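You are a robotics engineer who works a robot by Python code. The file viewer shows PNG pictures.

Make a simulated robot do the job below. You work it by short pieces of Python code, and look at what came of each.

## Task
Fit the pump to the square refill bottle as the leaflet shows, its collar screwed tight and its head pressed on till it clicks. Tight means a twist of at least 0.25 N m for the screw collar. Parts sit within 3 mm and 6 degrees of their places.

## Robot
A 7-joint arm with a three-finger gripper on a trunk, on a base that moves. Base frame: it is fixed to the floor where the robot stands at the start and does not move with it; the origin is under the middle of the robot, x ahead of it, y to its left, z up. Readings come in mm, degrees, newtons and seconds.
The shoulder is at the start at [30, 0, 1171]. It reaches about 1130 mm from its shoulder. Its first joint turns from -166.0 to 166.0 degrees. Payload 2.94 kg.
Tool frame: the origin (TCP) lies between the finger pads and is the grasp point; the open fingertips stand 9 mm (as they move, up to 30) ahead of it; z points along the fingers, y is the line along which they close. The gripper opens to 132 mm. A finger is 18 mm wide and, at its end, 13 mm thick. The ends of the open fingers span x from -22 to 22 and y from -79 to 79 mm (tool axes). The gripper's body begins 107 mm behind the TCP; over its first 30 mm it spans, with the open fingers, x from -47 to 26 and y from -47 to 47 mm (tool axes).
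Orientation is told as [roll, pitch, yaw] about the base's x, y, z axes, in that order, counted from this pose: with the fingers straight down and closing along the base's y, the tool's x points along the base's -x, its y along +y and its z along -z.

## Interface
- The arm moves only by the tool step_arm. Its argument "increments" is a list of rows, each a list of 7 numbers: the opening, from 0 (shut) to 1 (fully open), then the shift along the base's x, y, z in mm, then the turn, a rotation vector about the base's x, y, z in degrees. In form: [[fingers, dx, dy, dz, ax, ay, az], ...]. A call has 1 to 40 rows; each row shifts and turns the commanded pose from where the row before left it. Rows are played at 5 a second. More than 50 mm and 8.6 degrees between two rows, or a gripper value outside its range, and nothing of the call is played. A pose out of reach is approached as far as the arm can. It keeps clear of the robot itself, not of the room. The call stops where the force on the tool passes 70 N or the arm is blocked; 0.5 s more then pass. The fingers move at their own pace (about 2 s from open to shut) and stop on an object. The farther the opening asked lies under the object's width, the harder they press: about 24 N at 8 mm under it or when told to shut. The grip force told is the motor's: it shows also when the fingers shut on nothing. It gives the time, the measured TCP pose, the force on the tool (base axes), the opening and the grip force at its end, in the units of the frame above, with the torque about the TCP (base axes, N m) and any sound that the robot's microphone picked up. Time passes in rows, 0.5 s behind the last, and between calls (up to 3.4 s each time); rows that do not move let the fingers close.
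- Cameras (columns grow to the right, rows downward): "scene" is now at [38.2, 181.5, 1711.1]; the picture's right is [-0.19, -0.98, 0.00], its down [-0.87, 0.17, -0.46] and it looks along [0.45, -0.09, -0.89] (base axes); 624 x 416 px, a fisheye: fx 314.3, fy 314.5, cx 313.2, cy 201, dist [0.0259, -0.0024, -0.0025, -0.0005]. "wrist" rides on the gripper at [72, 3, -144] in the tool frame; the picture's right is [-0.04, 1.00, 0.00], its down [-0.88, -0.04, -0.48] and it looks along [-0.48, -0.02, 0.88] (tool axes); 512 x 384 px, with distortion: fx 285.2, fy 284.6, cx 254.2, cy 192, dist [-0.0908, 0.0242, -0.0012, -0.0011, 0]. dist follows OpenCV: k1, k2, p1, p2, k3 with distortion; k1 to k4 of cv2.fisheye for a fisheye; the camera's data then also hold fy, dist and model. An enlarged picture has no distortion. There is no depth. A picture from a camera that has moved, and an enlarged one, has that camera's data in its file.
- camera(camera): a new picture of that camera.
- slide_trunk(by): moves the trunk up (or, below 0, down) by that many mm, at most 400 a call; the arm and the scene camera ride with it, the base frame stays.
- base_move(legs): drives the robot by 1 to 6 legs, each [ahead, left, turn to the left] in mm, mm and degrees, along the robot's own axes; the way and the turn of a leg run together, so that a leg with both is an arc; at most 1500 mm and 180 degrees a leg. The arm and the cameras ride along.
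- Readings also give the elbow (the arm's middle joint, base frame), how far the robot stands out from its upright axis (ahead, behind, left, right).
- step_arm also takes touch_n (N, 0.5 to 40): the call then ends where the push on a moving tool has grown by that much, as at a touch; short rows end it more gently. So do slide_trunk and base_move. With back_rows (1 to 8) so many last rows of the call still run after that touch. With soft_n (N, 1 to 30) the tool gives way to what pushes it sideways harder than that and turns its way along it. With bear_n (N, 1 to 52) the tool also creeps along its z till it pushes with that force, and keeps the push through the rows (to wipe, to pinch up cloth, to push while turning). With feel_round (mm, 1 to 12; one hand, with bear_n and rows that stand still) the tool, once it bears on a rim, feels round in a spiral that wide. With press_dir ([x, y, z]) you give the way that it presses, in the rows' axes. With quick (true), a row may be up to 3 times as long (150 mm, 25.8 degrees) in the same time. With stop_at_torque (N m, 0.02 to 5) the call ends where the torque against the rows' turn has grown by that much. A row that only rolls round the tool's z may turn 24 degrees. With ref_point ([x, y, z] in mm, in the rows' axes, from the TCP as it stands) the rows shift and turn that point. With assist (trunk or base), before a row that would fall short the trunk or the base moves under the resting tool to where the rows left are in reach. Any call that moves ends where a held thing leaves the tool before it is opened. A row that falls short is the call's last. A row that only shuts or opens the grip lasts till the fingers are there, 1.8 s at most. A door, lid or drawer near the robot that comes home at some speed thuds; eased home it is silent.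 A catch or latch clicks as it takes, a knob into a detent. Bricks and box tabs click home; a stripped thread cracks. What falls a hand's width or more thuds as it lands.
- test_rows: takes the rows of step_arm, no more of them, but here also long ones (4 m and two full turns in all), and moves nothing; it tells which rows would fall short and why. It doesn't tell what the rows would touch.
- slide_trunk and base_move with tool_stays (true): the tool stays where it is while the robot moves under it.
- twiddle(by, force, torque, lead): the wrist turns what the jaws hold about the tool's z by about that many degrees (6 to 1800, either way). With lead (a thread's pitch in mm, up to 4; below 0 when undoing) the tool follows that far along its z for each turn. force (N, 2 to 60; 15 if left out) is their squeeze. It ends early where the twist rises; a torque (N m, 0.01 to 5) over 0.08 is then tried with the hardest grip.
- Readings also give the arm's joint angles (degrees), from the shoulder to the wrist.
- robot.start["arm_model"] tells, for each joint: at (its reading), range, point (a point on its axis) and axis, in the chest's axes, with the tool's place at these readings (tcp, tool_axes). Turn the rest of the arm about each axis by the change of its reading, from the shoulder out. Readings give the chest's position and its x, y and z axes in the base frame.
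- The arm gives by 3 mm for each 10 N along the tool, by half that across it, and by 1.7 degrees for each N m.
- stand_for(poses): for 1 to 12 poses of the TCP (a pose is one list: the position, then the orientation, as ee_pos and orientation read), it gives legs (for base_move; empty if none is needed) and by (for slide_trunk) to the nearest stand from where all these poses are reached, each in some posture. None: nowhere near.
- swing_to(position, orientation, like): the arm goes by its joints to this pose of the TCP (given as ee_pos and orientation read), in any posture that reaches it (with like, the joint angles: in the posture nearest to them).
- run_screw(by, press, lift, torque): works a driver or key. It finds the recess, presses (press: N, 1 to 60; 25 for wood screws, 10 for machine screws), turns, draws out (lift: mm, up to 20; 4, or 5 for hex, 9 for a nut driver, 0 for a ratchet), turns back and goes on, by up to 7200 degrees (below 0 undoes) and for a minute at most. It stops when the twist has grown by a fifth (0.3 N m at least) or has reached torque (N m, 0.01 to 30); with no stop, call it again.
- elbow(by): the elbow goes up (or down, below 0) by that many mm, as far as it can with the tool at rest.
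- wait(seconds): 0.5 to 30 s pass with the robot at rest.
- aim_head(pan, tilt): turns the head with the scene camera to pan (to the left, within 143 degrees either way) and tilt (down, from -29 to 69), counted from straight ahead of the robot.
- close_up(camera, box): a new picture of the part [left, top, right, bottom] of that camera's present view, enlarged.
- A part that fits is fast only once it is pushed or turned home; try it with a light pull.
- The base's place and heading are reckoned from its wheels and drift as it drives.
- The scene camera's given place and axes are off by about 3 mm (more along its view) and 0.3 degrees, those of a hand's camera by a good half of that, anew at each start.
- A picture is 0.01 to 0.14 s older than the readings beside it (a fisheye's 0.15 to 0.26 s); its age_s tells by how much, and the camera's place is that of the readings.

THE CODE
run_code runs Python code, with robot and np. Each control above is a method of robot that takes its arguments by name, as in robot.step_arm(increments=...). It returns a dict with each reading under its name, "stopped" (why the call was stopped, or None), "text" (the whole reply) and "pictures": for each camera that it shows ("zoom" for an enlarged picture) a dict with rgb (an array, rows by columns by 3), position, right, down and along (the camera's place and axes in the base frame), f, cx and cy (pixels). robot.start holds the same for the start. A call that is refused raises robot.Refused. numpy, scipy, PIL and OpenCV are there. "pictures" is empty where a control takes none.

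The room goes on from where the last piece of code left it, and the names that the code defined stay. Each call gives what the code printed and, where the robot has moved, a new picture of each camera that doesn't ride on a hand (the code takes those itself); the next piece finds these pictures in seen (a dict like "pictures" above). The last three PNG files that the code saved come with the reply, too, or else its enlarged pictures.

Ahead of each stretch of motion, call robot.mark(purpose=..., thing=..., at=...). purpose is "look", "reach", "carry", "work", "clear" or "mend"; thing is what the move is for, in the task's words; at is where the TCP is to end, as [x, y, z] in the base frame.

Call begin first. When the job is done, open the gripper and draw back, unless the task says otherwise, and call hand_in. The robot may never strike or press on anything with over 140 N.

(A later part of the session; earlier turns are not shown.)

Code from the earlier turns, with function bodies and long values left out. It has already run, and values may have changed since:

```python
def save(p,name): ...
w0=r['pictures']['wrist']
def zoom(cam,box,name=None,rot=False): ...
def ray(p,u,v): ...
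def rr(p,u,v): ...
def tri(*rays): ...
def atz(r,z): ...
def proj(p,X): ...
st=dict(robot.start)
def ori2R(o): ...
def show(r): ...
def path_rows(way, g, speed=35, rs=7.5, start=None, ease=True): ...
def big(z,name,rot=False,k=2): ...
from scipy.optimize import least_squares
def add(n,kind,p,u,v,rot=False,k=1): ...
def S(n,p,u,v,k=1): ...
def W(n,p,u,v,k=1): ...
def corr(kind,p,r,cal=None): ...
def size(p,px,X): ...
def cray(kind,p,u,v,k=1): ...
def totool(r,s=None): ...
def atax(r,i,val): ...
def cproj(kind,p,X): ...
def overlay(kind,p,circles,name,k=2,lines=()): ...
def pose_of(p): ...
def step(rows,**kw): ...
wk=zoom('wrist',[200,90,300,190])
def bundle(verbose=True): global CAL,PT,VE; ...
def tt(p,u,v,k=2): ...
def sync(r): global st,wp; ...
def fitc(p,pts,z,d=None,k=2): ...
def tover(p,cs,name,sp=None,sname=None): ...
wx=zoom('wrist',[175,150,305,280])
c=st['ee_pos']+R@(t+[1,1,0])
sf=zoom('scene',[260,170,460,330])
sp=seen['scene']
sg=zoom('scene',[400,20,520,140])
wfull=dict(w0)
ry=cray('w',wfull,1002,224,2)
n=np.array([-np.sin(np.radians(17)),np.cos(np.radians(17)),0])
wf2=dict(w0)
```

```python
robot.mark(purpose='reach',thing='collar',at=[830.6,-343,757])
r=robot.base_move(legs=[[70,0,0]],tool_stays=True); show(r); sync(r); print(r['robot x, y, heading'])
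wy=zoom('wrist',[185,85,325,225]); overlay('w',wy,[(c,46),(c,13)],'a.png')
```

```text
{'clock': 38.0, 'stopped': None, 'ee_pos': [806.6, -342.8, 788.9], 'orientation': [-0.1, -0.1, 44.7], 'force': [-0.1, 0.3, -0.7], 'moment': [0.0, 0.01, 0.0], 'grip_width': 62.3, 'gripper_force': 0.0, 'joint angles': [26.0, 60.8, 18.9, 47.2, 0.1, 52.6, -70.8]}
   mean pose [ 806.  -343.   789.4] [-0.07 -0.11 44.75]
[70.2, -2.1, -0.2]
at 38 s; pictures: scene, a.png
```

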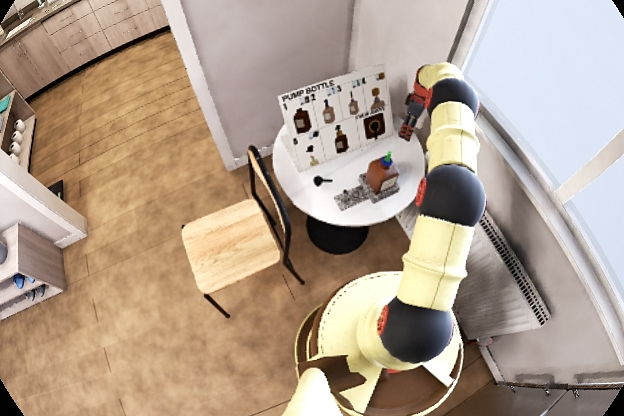

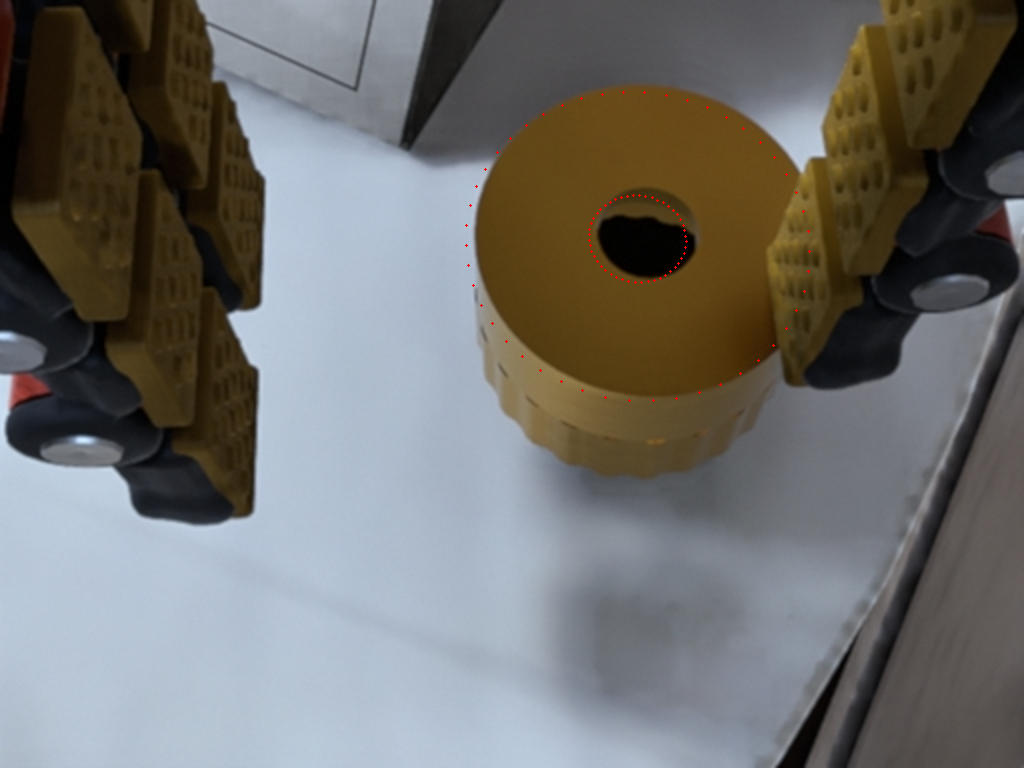

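```python
t=atax(tt(wy,646.5,232),2,39.3); R=ori2R(st['orientation']); c=st['ee_pos']+R@(t+[1,1,0]); print(t,c)
robot.mark(purpose='reach',thing='collar',at=[c[0],c[1],758.5])
rows=path_rows([([c[0],c[1],786],[0,0,46]),([c[0],c[1],758.5],[0,0,46])],58/132,speed=9)
r=step(rows)
wz=zoom('wrist',[185,95,325,235]); big(wz,'a.png',True)
if r['stopped'] is None and np.linalg.norm(r['force'])<3:
    r=step([[0,0,0,0,0,0,0]]*2)
    wz2=zoom('wrist',[185,95,325,235]); big(wz2,'b.png',True)
```

```text
[-18.4 -18.9  39.3] [ 831.04274643 -343.40309639  750.13393009]
{'clock': 40.4, 'stopped': None, 'ee_pos': [831.4, -345.0, 758.8], 'orientation': [0.4, 0.0, 45.8], 'force': [-0.8, 0.1, 0.3], 'moment': [-0.02, -0.03, 0.01], 'grip_width': 57.2, 'gripper_force': 0.0, 'joint angles': [25.3, 69.9, 14.7, 39.1, 0.2, 56.2, -71.3]}
  | joints allow a turn about the tool's z of: [240.0, -100.0]
   mean pose [ 831.6 -344.9  758.1] [ 0.38 -0.   45.74]
{'clock': 42.3, 'stopped': None, 'ee_pos': [831.5, -344.6, 757.6], 'orientation': [0.1, 0.2, 45.9], 'force': [0.2, 0.5, 0.3], 'moment': [-0.01, 0.02, 0.01], 'grip_width': 45.3, 'gripper_force': 23.6, 'joint angles': [25.2, 69.9, 14.7, 39.1, -0.1, 56.2, -71.0]}
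  | mean force: [0.0, 0.09, -0.05]
  | joints allow a turn about the tool's z of: [240.0, -100.0]
   mean pose [ 832.1 -344.2  758.3] [ 0.11  0.13 45.87]
at 42 s; pictures: scene, a.png, b.png
```

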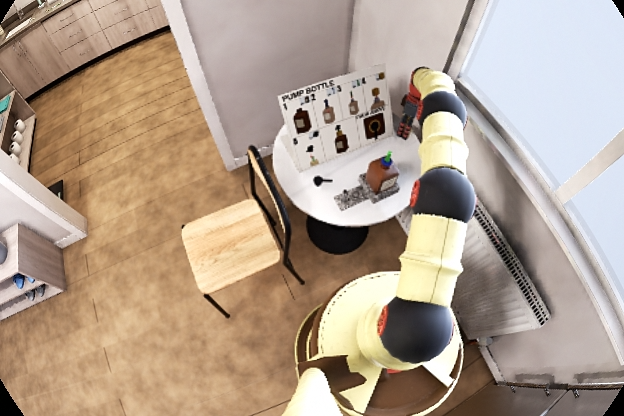

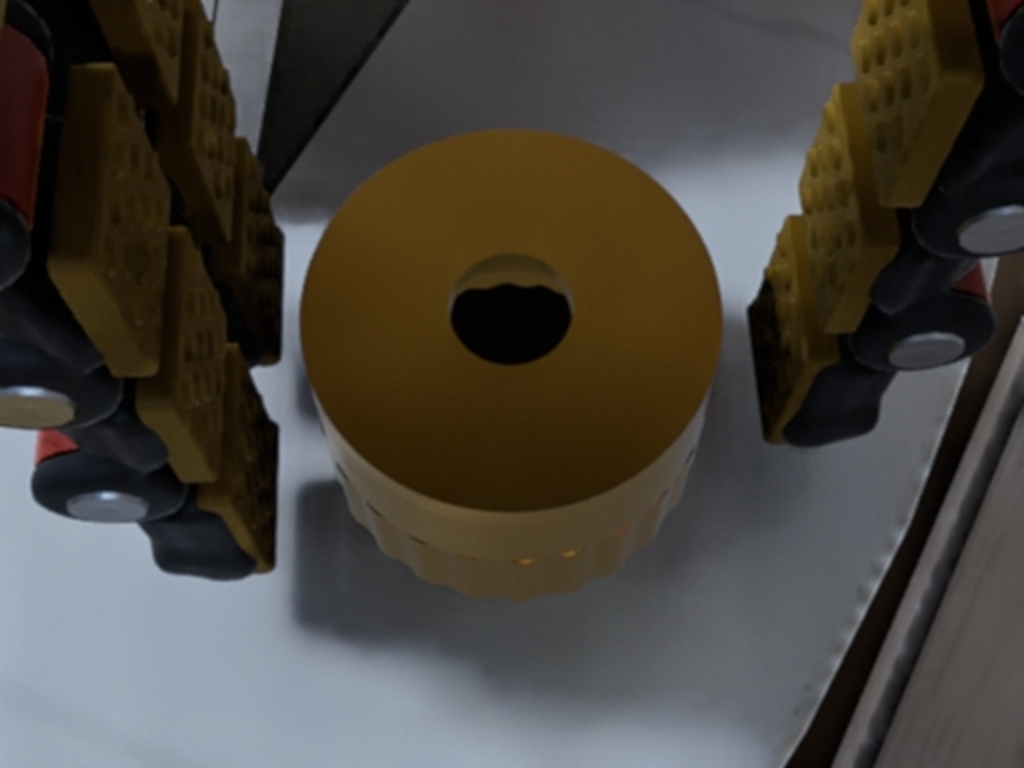

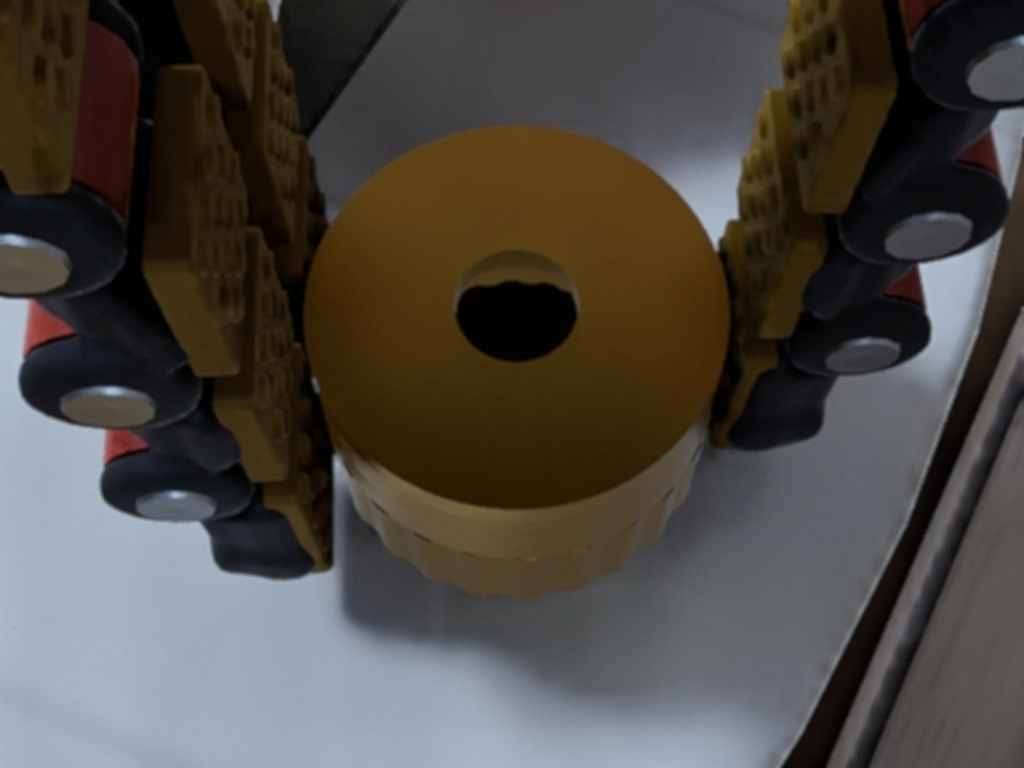

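```python
print('collar in hand',atax(tt(wz2,517,306),2,8.3),fitc(wz2,[(305,315),(730,318),(517,125),(517,507)],8.3))
s17=zoom('scene',[360,135,412,187]); m=PT['mouth']
overlay('s',s17,[(m+[0,0,2.5],34.4),(m+[0,0,53.3],11.5)],'c.png')
rows=path_rows([([829,-343,790],[0,0,46]),([785,-305,860],[0,0,50]),([725,-252,950],[0,0,78]),([670,-208,992],[0,0,108]),([615,-164,986],[0,0,135])],0,speed=28,rs=8)
print(robot.test_rows(increments=[list(map(float,x)) for x in rows])['text'])
robot.mark(purpose='carry',thing='collar',at=[615,-164,915])
r=step(rows)
xa=zoom('wrist',[185,65,325,205]); overlay('w',xa,[(m+[0,0,2.5],34.4)],'a.png')
s18=zoom('scene',[362,122,416,176]); big(s18,'b.png')
```

```text
collar in hand [-1.6 -0.8  8.3] (array([-1.89, -0.88]), np.float64(46.74), np.float64(0.08))
every row is in reach
{'clock': 46.4, 'stopped': None, 'ee_pos': [615.0, -164.3, 986.7], 'orientation': [-0.2, -0.3, 135.3], 'force': [-0.1, 0.3, 0.0], 'moment': [-0.02, -0.01, -0.05], 'grip_width': 45.3, 'gripper_force': 23.4, 'joint angles': [17.9, 10.1, 32.3, 93.9, 0.6, 43.6, -153.6]}
  | joints allow a turn about the tool's z of: [320.0, -20.0]
   mean pose [ 615.  -163.9  986.5] [ -0.21  -0.37 135.31]
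at 46 s; pictures: scene, c.png, a.png, b.png
```

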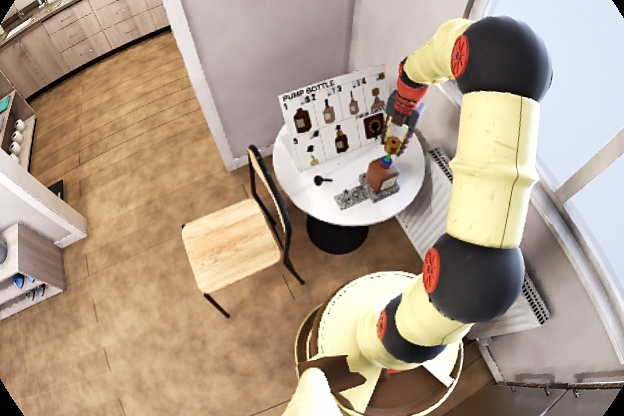

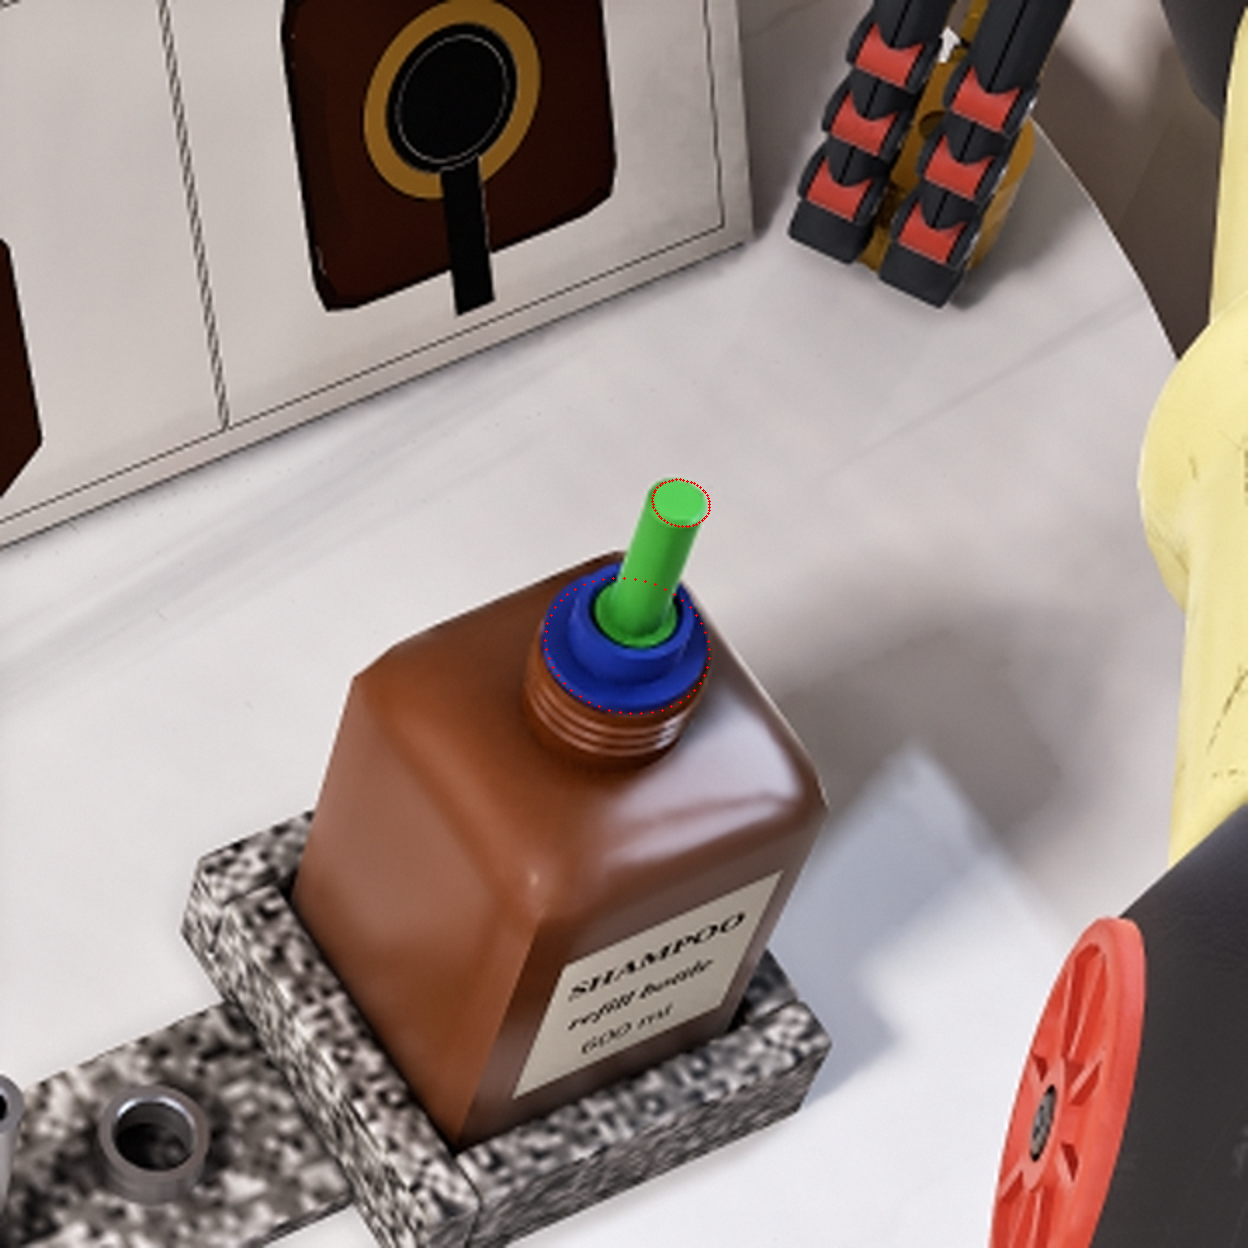

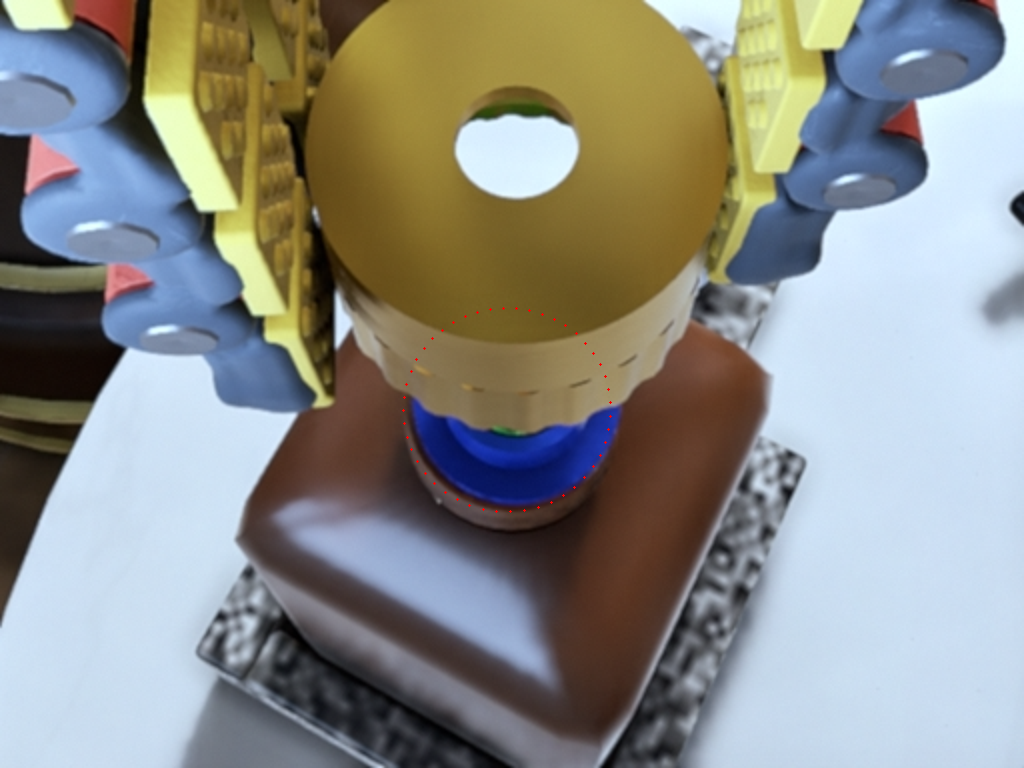

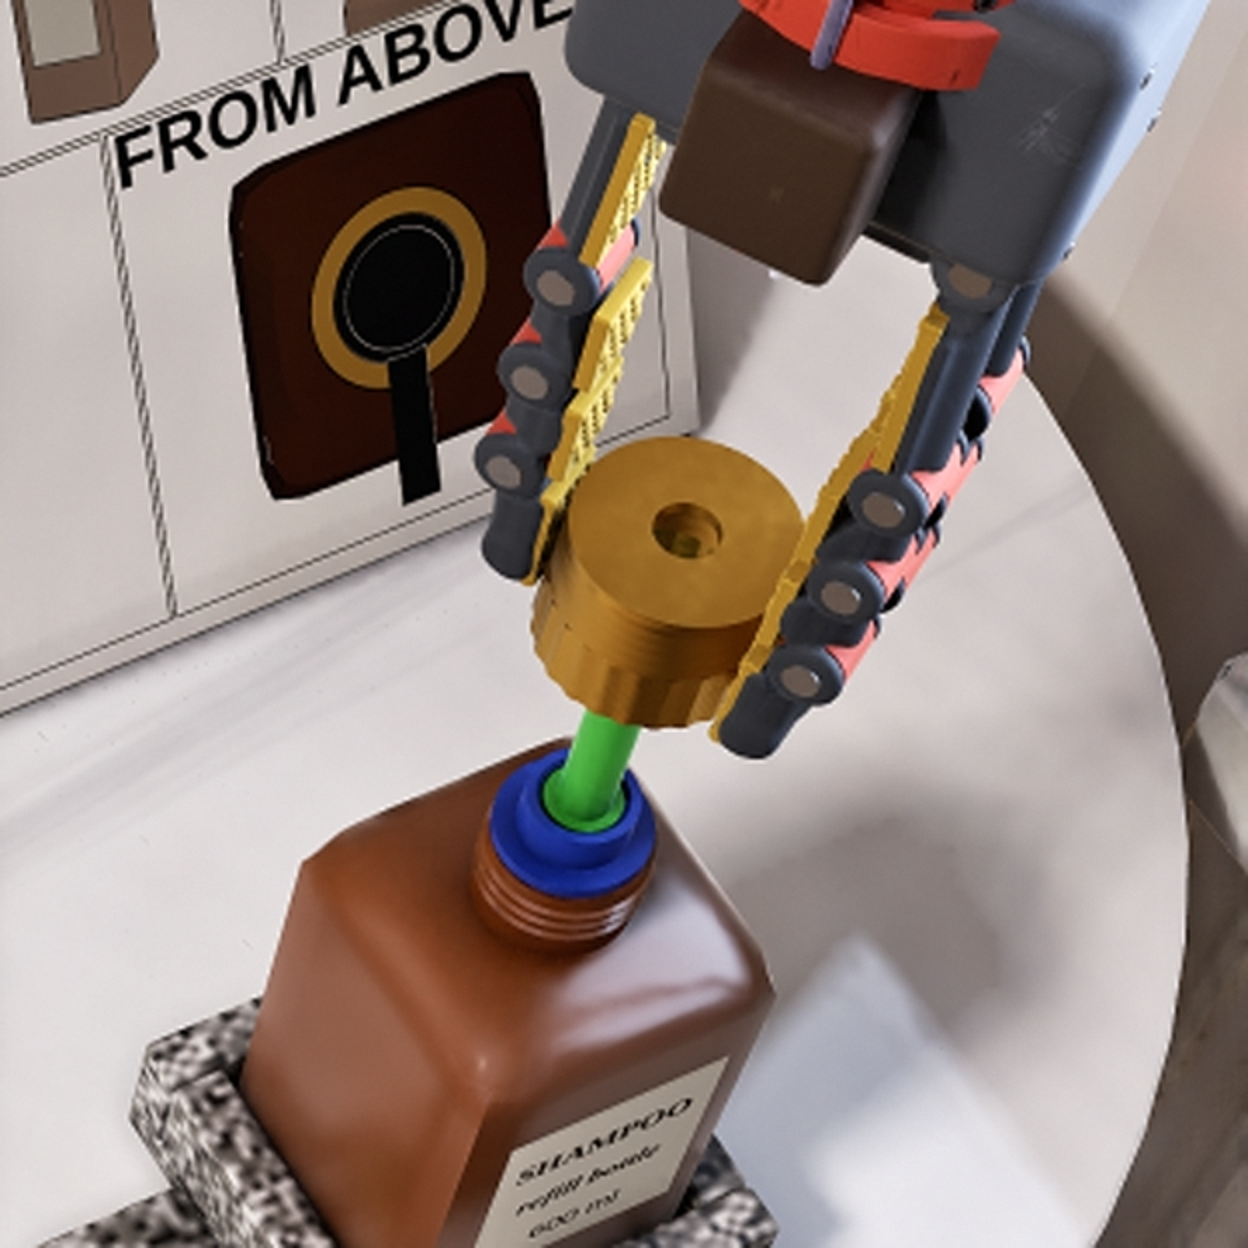

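```python
def fit3(views,x0,d=None):
    # horizontal circle from edge points in several views
    def f(x):
        res=[]
        for kind,p,pts in views:
            for u,v in pts:
                o,dd=cray(kind,p,u,v,2); Q=o+dd*(x[2]-o[2])/dd[2]
                res.append(np.linalg.norm(Q[:2]-x[:2])-(x[3] if d is None else d)/2)
        return res
    s=least_squares(f,[*x0,30]); return s.x.round(2),np.abs(s.fun).max().round(2)
H=tri(cray('w',xa,517,141.5,2),cray('s',s18,686,531,2)); print('hole',H)
F=fit3([('w',xa,[(412,405),(620,410),(516,504),(440,472),(590,474)]),('s',s18,[(490,820),(656,830),(575,893),(520,872),(633,874)])],m); print('flange',F)
print('stem',atz(cray('s',s17,678,502,2),932.5),'flange s17',fit3([('s',s17,[(542,640),(709,652),(628,712),(572,692),(686,694)])],m+[0,0,2.5],34.4))
print(fitc(xa,[(412,405),(620,410),(516,504),(440,472),(590,474)],986.5-881.7))
R=ori2R(st['orientation']);print(R@[0,0,1])
overlay('s',s18,[(F[0][:3],F[0][3]),(H[0],46.5),(H[0]-[0,0,31],47.5)],'a.png')
overlay('w',xa,[(F[0][:3],F[0][3]),(H[0],46.5),(H[0]-[0,0,31],47.5)],'b.png')
```

```text
hole (array([ 615.7, -163.7,  982.5]), [0.3, 0.3])
flange (array([ 615.34, -162.6 ,  884.24,   34.67]), np.float64(0.48))
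stem [ 615.1 -163.5  932.5] flange s17 (array([ 605.49, -156.9 ,  898.28,   30.  ]), np.float64(0.18))
(array([-0.33, -0.79]), np.float64(34.69), np.float64(0.03))
[-0.0019369   0.00712387 -0.99997275]
at 46 s; pictures: a.png, b.png
```

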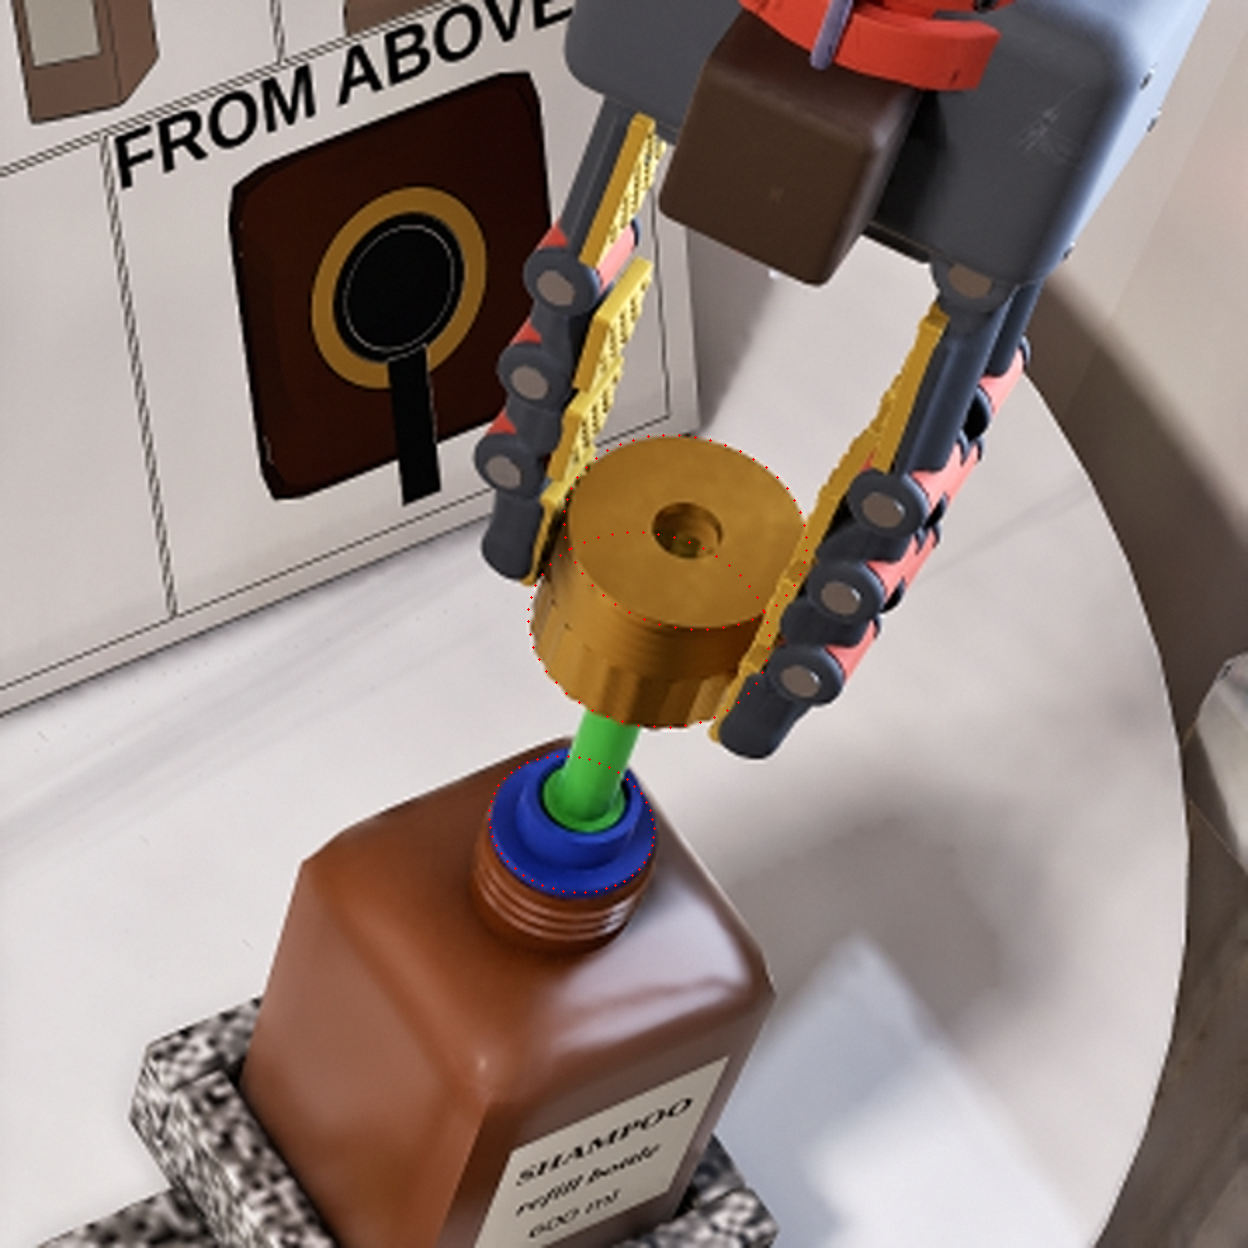

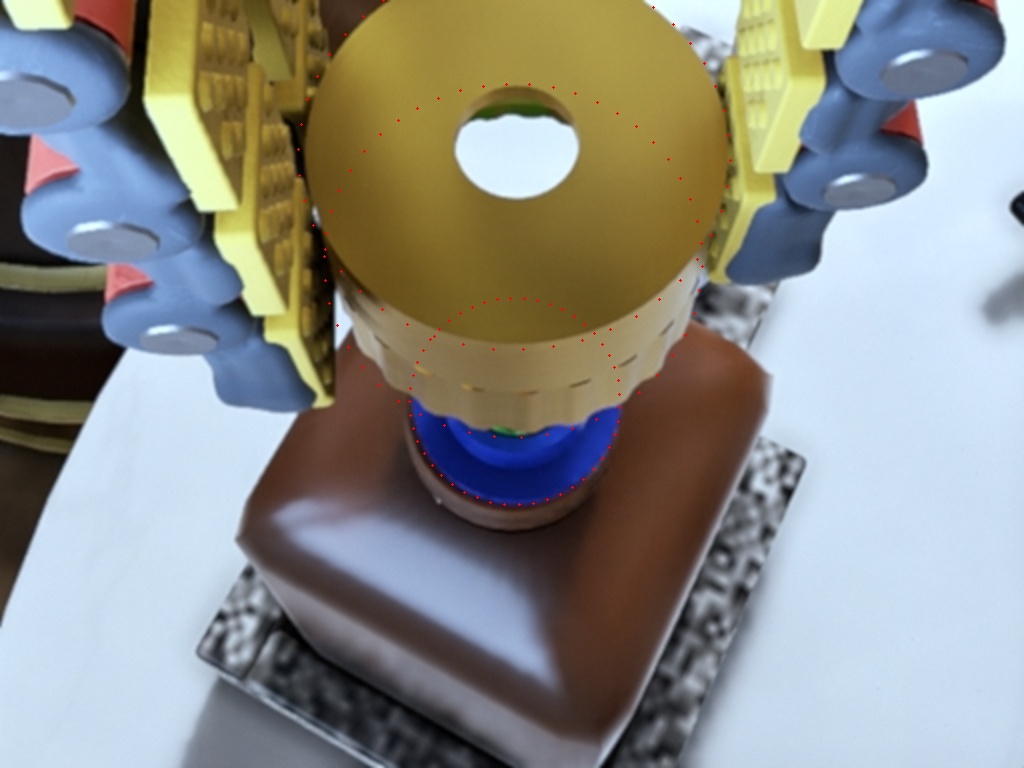

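```python
robot.mark(purpose='carry',thing='collar',at=[614.4,-163.1,911])
rows=[[0,-0.6,0.8,-10,0.2,0.3,0]]+[[0,0,0,-5,0,0,0]]*5+[[0,0,0,-3,0,0,0]]*5+[[0,0,0,-5,0,0,0]]*3+[[0,0,0,-2.5,0,0,0]]*9
r=step(rows,touch_n=5)
xb=zoom('wrist',[185,95,325,235]); big(xb,'a.png',True)
s19=zoom('scene',[362,127,416,181]); big(s19,'b.png')
```

```text
{'clock': 50.7, 'stopped': "stopped in row 18: the force on the tool changed by as much as was asked; the commanded pose now lies on the row's line, as far along as the tool got", 'ee_pos': [615.4, -162.3, 917.9], 'orientation': [0.0, -0.3, 135.2], 'force': [-0.2, 0.4, -1.6], 'moment': [-0.03, 0.01, 0.02], 'grip_width': 45.3, 'gripper_force': 23.7, 'joint angles': [17.7, 15.0, 35.7, 92.9, 0.4, 36.5, -153.2]}
  | joints allow a turn about the tool's z of: [320.0, -20.0]
  | stopped in row 18: the force on the tool changed by as much as was asked; the commanded pose now lies on the row's line, as far along as the tool got
   mean pose [ 615.2 -162.   918.2] [-2.000e-02 -3.200e-01  1.352e+02]
at 51 s; pictures: scene, a.png, b.png
```

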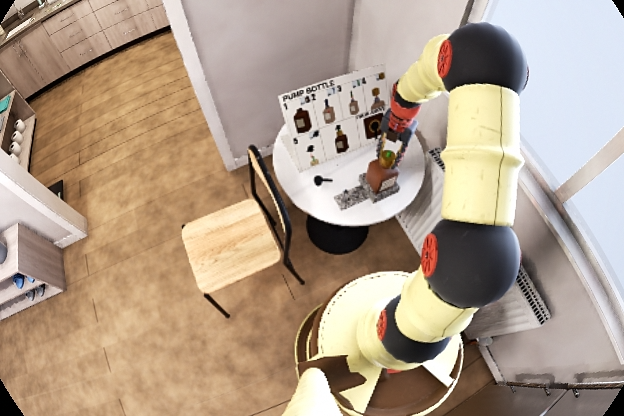

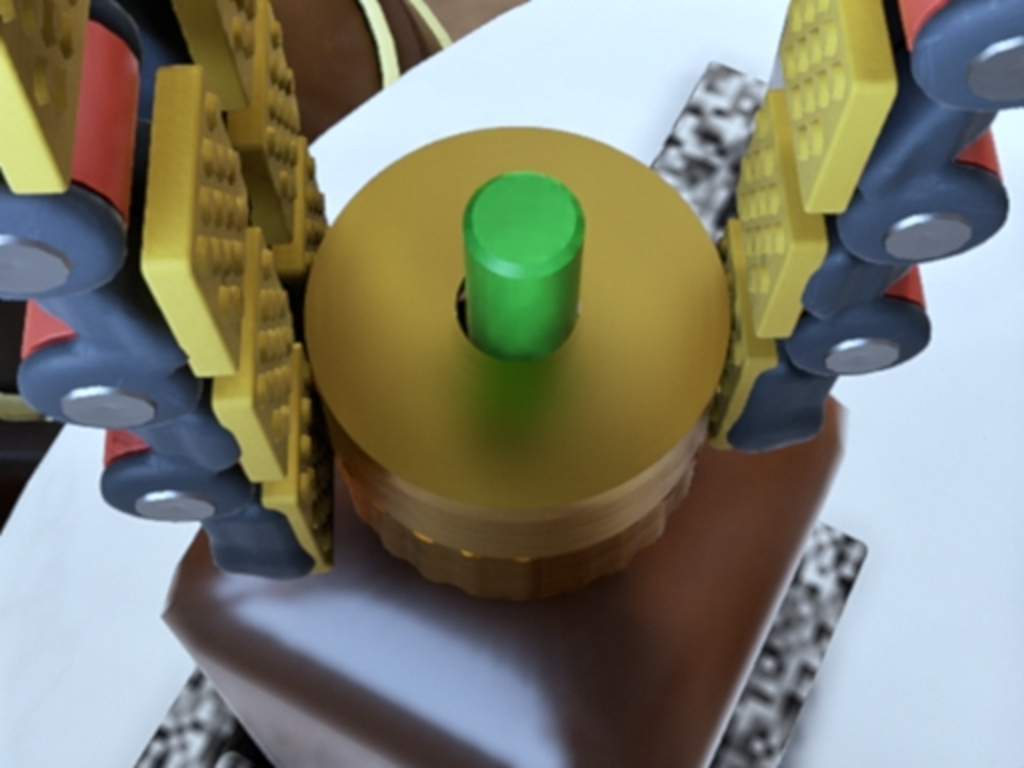

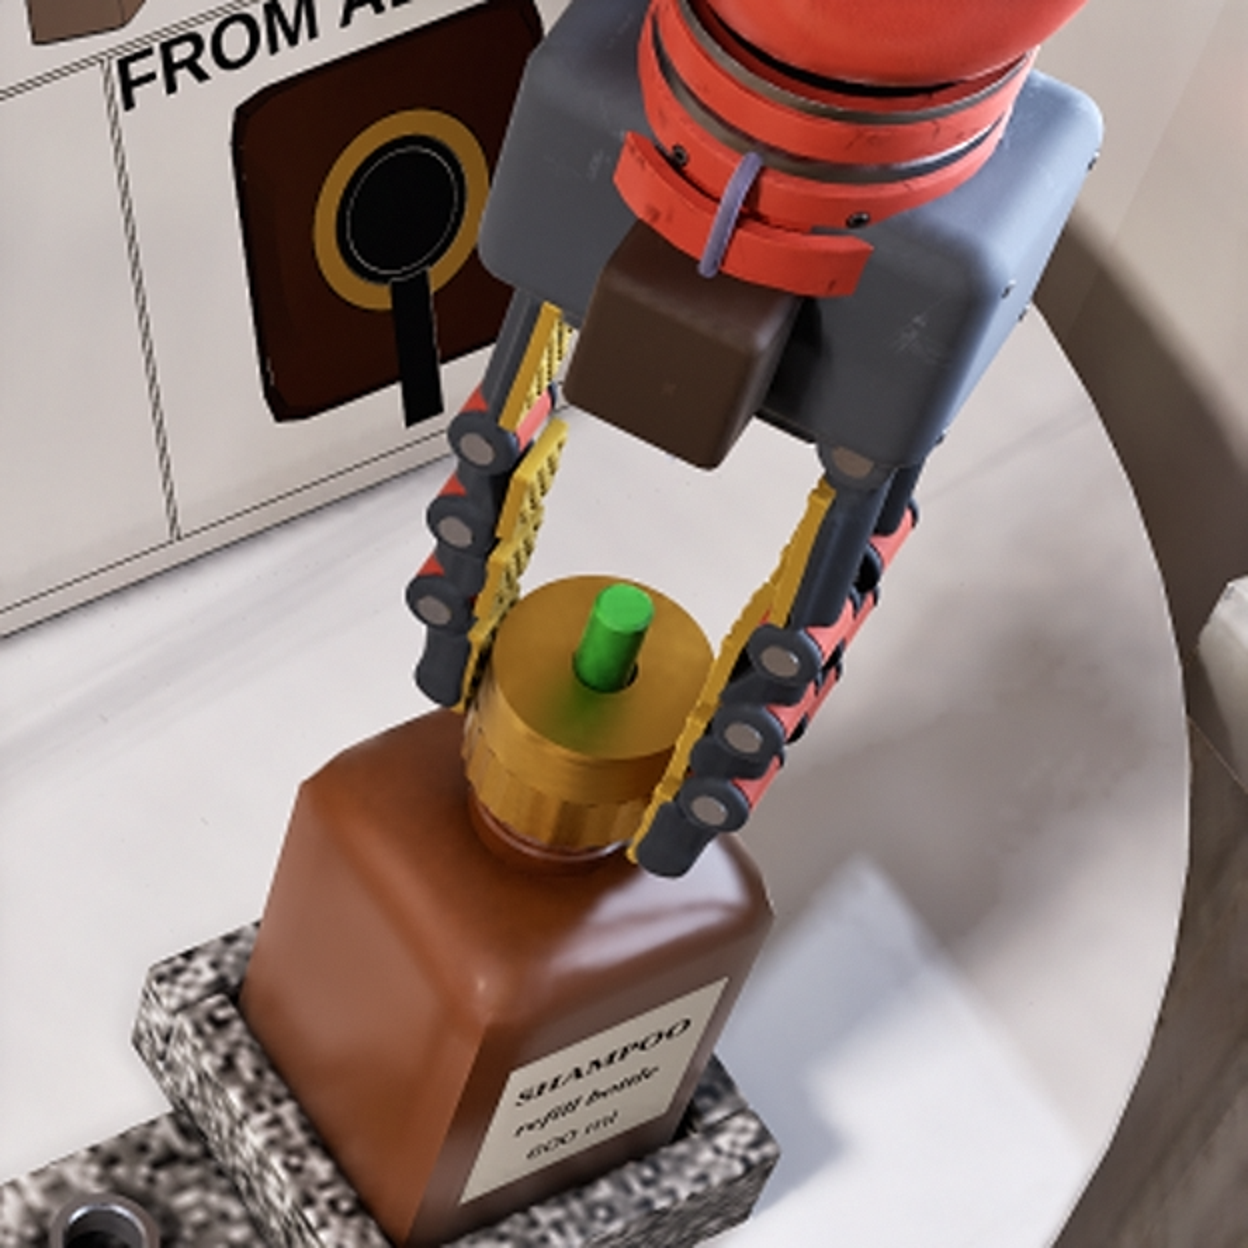

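```python
robot.mark(purpose='work',thing='collar',at=[615,-162.5,914])
rows=[[0,0,0,0,0,0,-10]]+[[0,0,0,0,0,0,-18]]*16+[[0,0,0,0,0,0,-10]]
r=step(rows,bear_n=5,stop_at_torque=0.3)
xc=zoom('wrist',[185,95,325,235]); big(xc,'a.png',True)
s20=zoom('scene',[362,127,416,181]); big(s20,'b.png')
```

```text
{'clock': 54.8, 'stopped': None, 'ee_pos': [614.6, -162.4, 915.6], 'orientation': [0.0, -0.7, -172.9], 'force': [-1.5, 0.4, 4.2], 'moment': [-0.02, 0.02, 0.05], 'grip_width': 45.3, 'gripper_force': 23.4, 'joint angles': [17.5, 15.4, 36.0, 92.5, -0.3, 36.5, 155.8]}
  | joints allow a turn about the tool's z of: [10.0, -320.0]
   mean pose [ 614.7 -162.3  915.2] [-2.0000e-02 -6.8000e-01 -1.7293e+02]
at 55 s; pictures: scene, a.png, b.png
```

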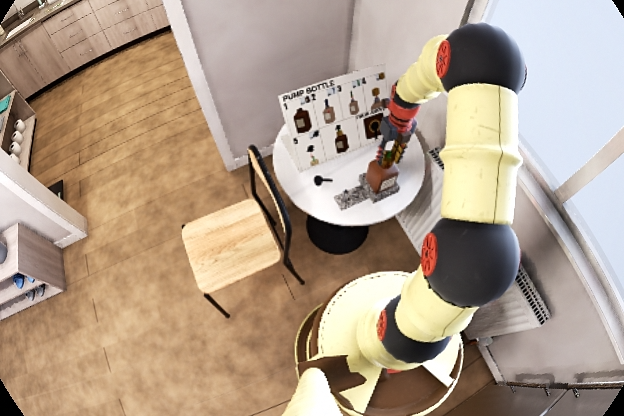

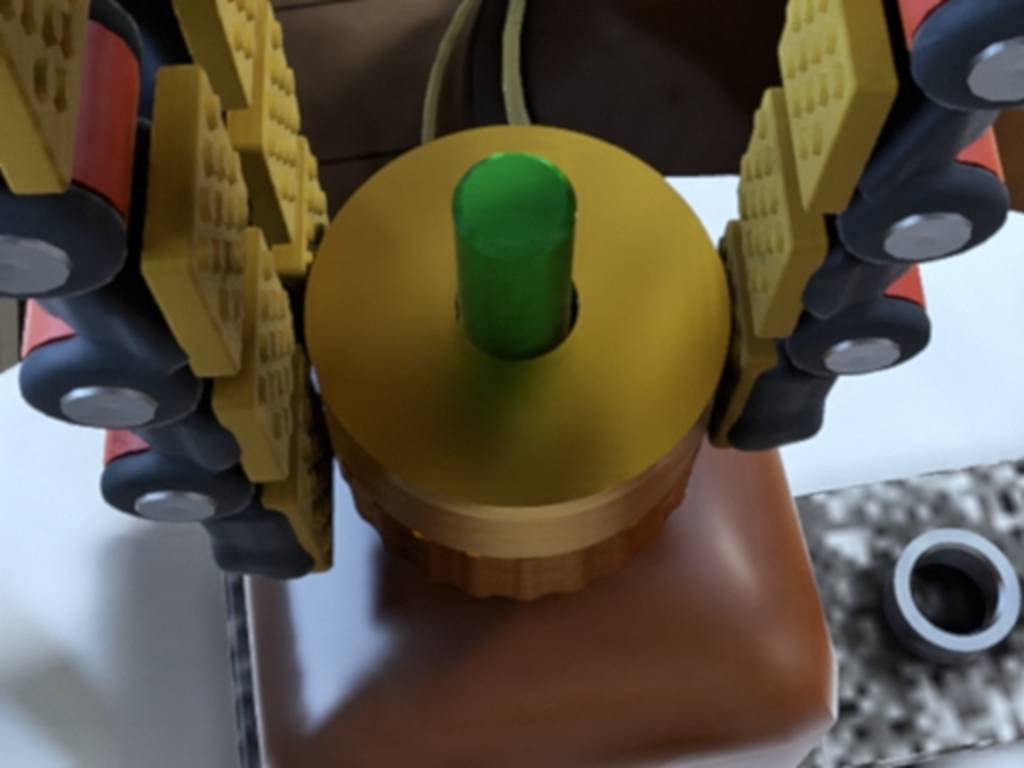

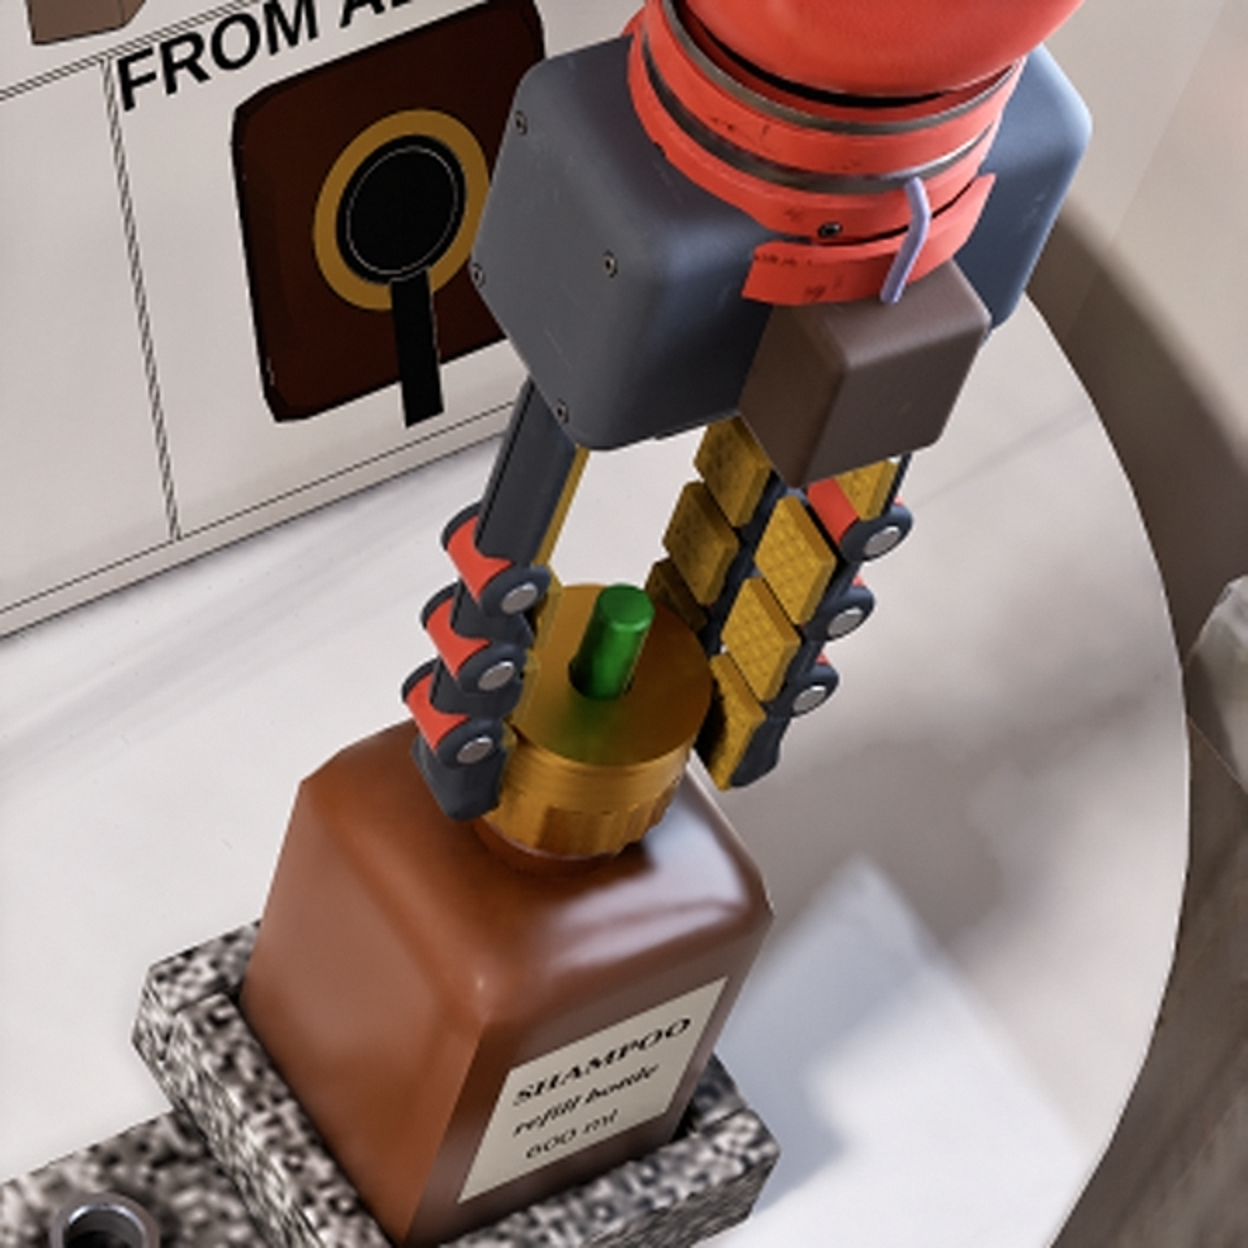

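```python
def back(deg,tilt=(0,0),dz=0,g=41/132):
    o=55/132; n=int(np.ceil(deg/23.5))
    rows=[[o,0,0,0,0,0,0]]
    if any(tilt) or dz: rows+=[[o,0,0,dz,tilt[0],tilt[1],8]]; deg-=8; n=int(np.ceil(deg/23.5))
    rows+=[[o,0,0,0,0,0,deg/n]]*n+[[g,0,0,0,0,0,0]]
    return step(rows)
robot.mark(purpose='work',thing='collar',at=[615,-162.5,912])
r=back(308,tilt=(0,0.45),dz=1.0)
G=41/132
if r['stopped'] is None:
    rows=[[G,0,0,0,0,0,-8]]+[[G,0,0,0,0,0,-15]]*20
    r=step(rows,bear_n=3,stop_at_torque=0.15)
xd=zoom('wrist',[185,95,325,235]); big(xd,'a.png',True)
s21=zoom('scene',[362,127,416,181]); big(s21,'b.png')
```

```text
{'clock': 59.8, 'stopped': None, 'ee_pos': [614.8, -162.5, 915.2], 'orientation': [-0.2, -1.0, 135.3], 'force': [-0.8, 0.3, 1.8], 'moment': [0.02, 0.0, 0.0], 'grip_width': 44.5, 'gripper_force': 9.6, 'joint angles': [17.9, 15.4, 36.2, 92.1, 1.1, 37.0, -154.1]}
  | joints allow a turn about the tool's z of: [320.0, -20.0]
   mean pose [ 614.6 -162.4  914.3] [ -0.17  -1.05 135.28]
{'clock': 64.7, 'stopped': None, 'ee_pos': [614.6, -162.3, 910.3], 'orientation': [-0.1, -1.1, -173.1], 'force': [-1.1, -3.4, 2.5], 'moment': [-0.08, 0.01, 0.03], 'grip_width': 44.5, 'gripper_force': 9.5, 'joint angles': [17.4, 15.7, 36.5, 91.8, -0.5, 36.8, 156.0]}
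  | joints allow a turn about the tool's z of: [10.0, -320.0]
   mean pose [ 614.7 -162.7  910.6] [-8.0000e-02 -1.1200e+00 -1.7304e+02]
at 65 s; pictures: scene, a.png, b.png
```

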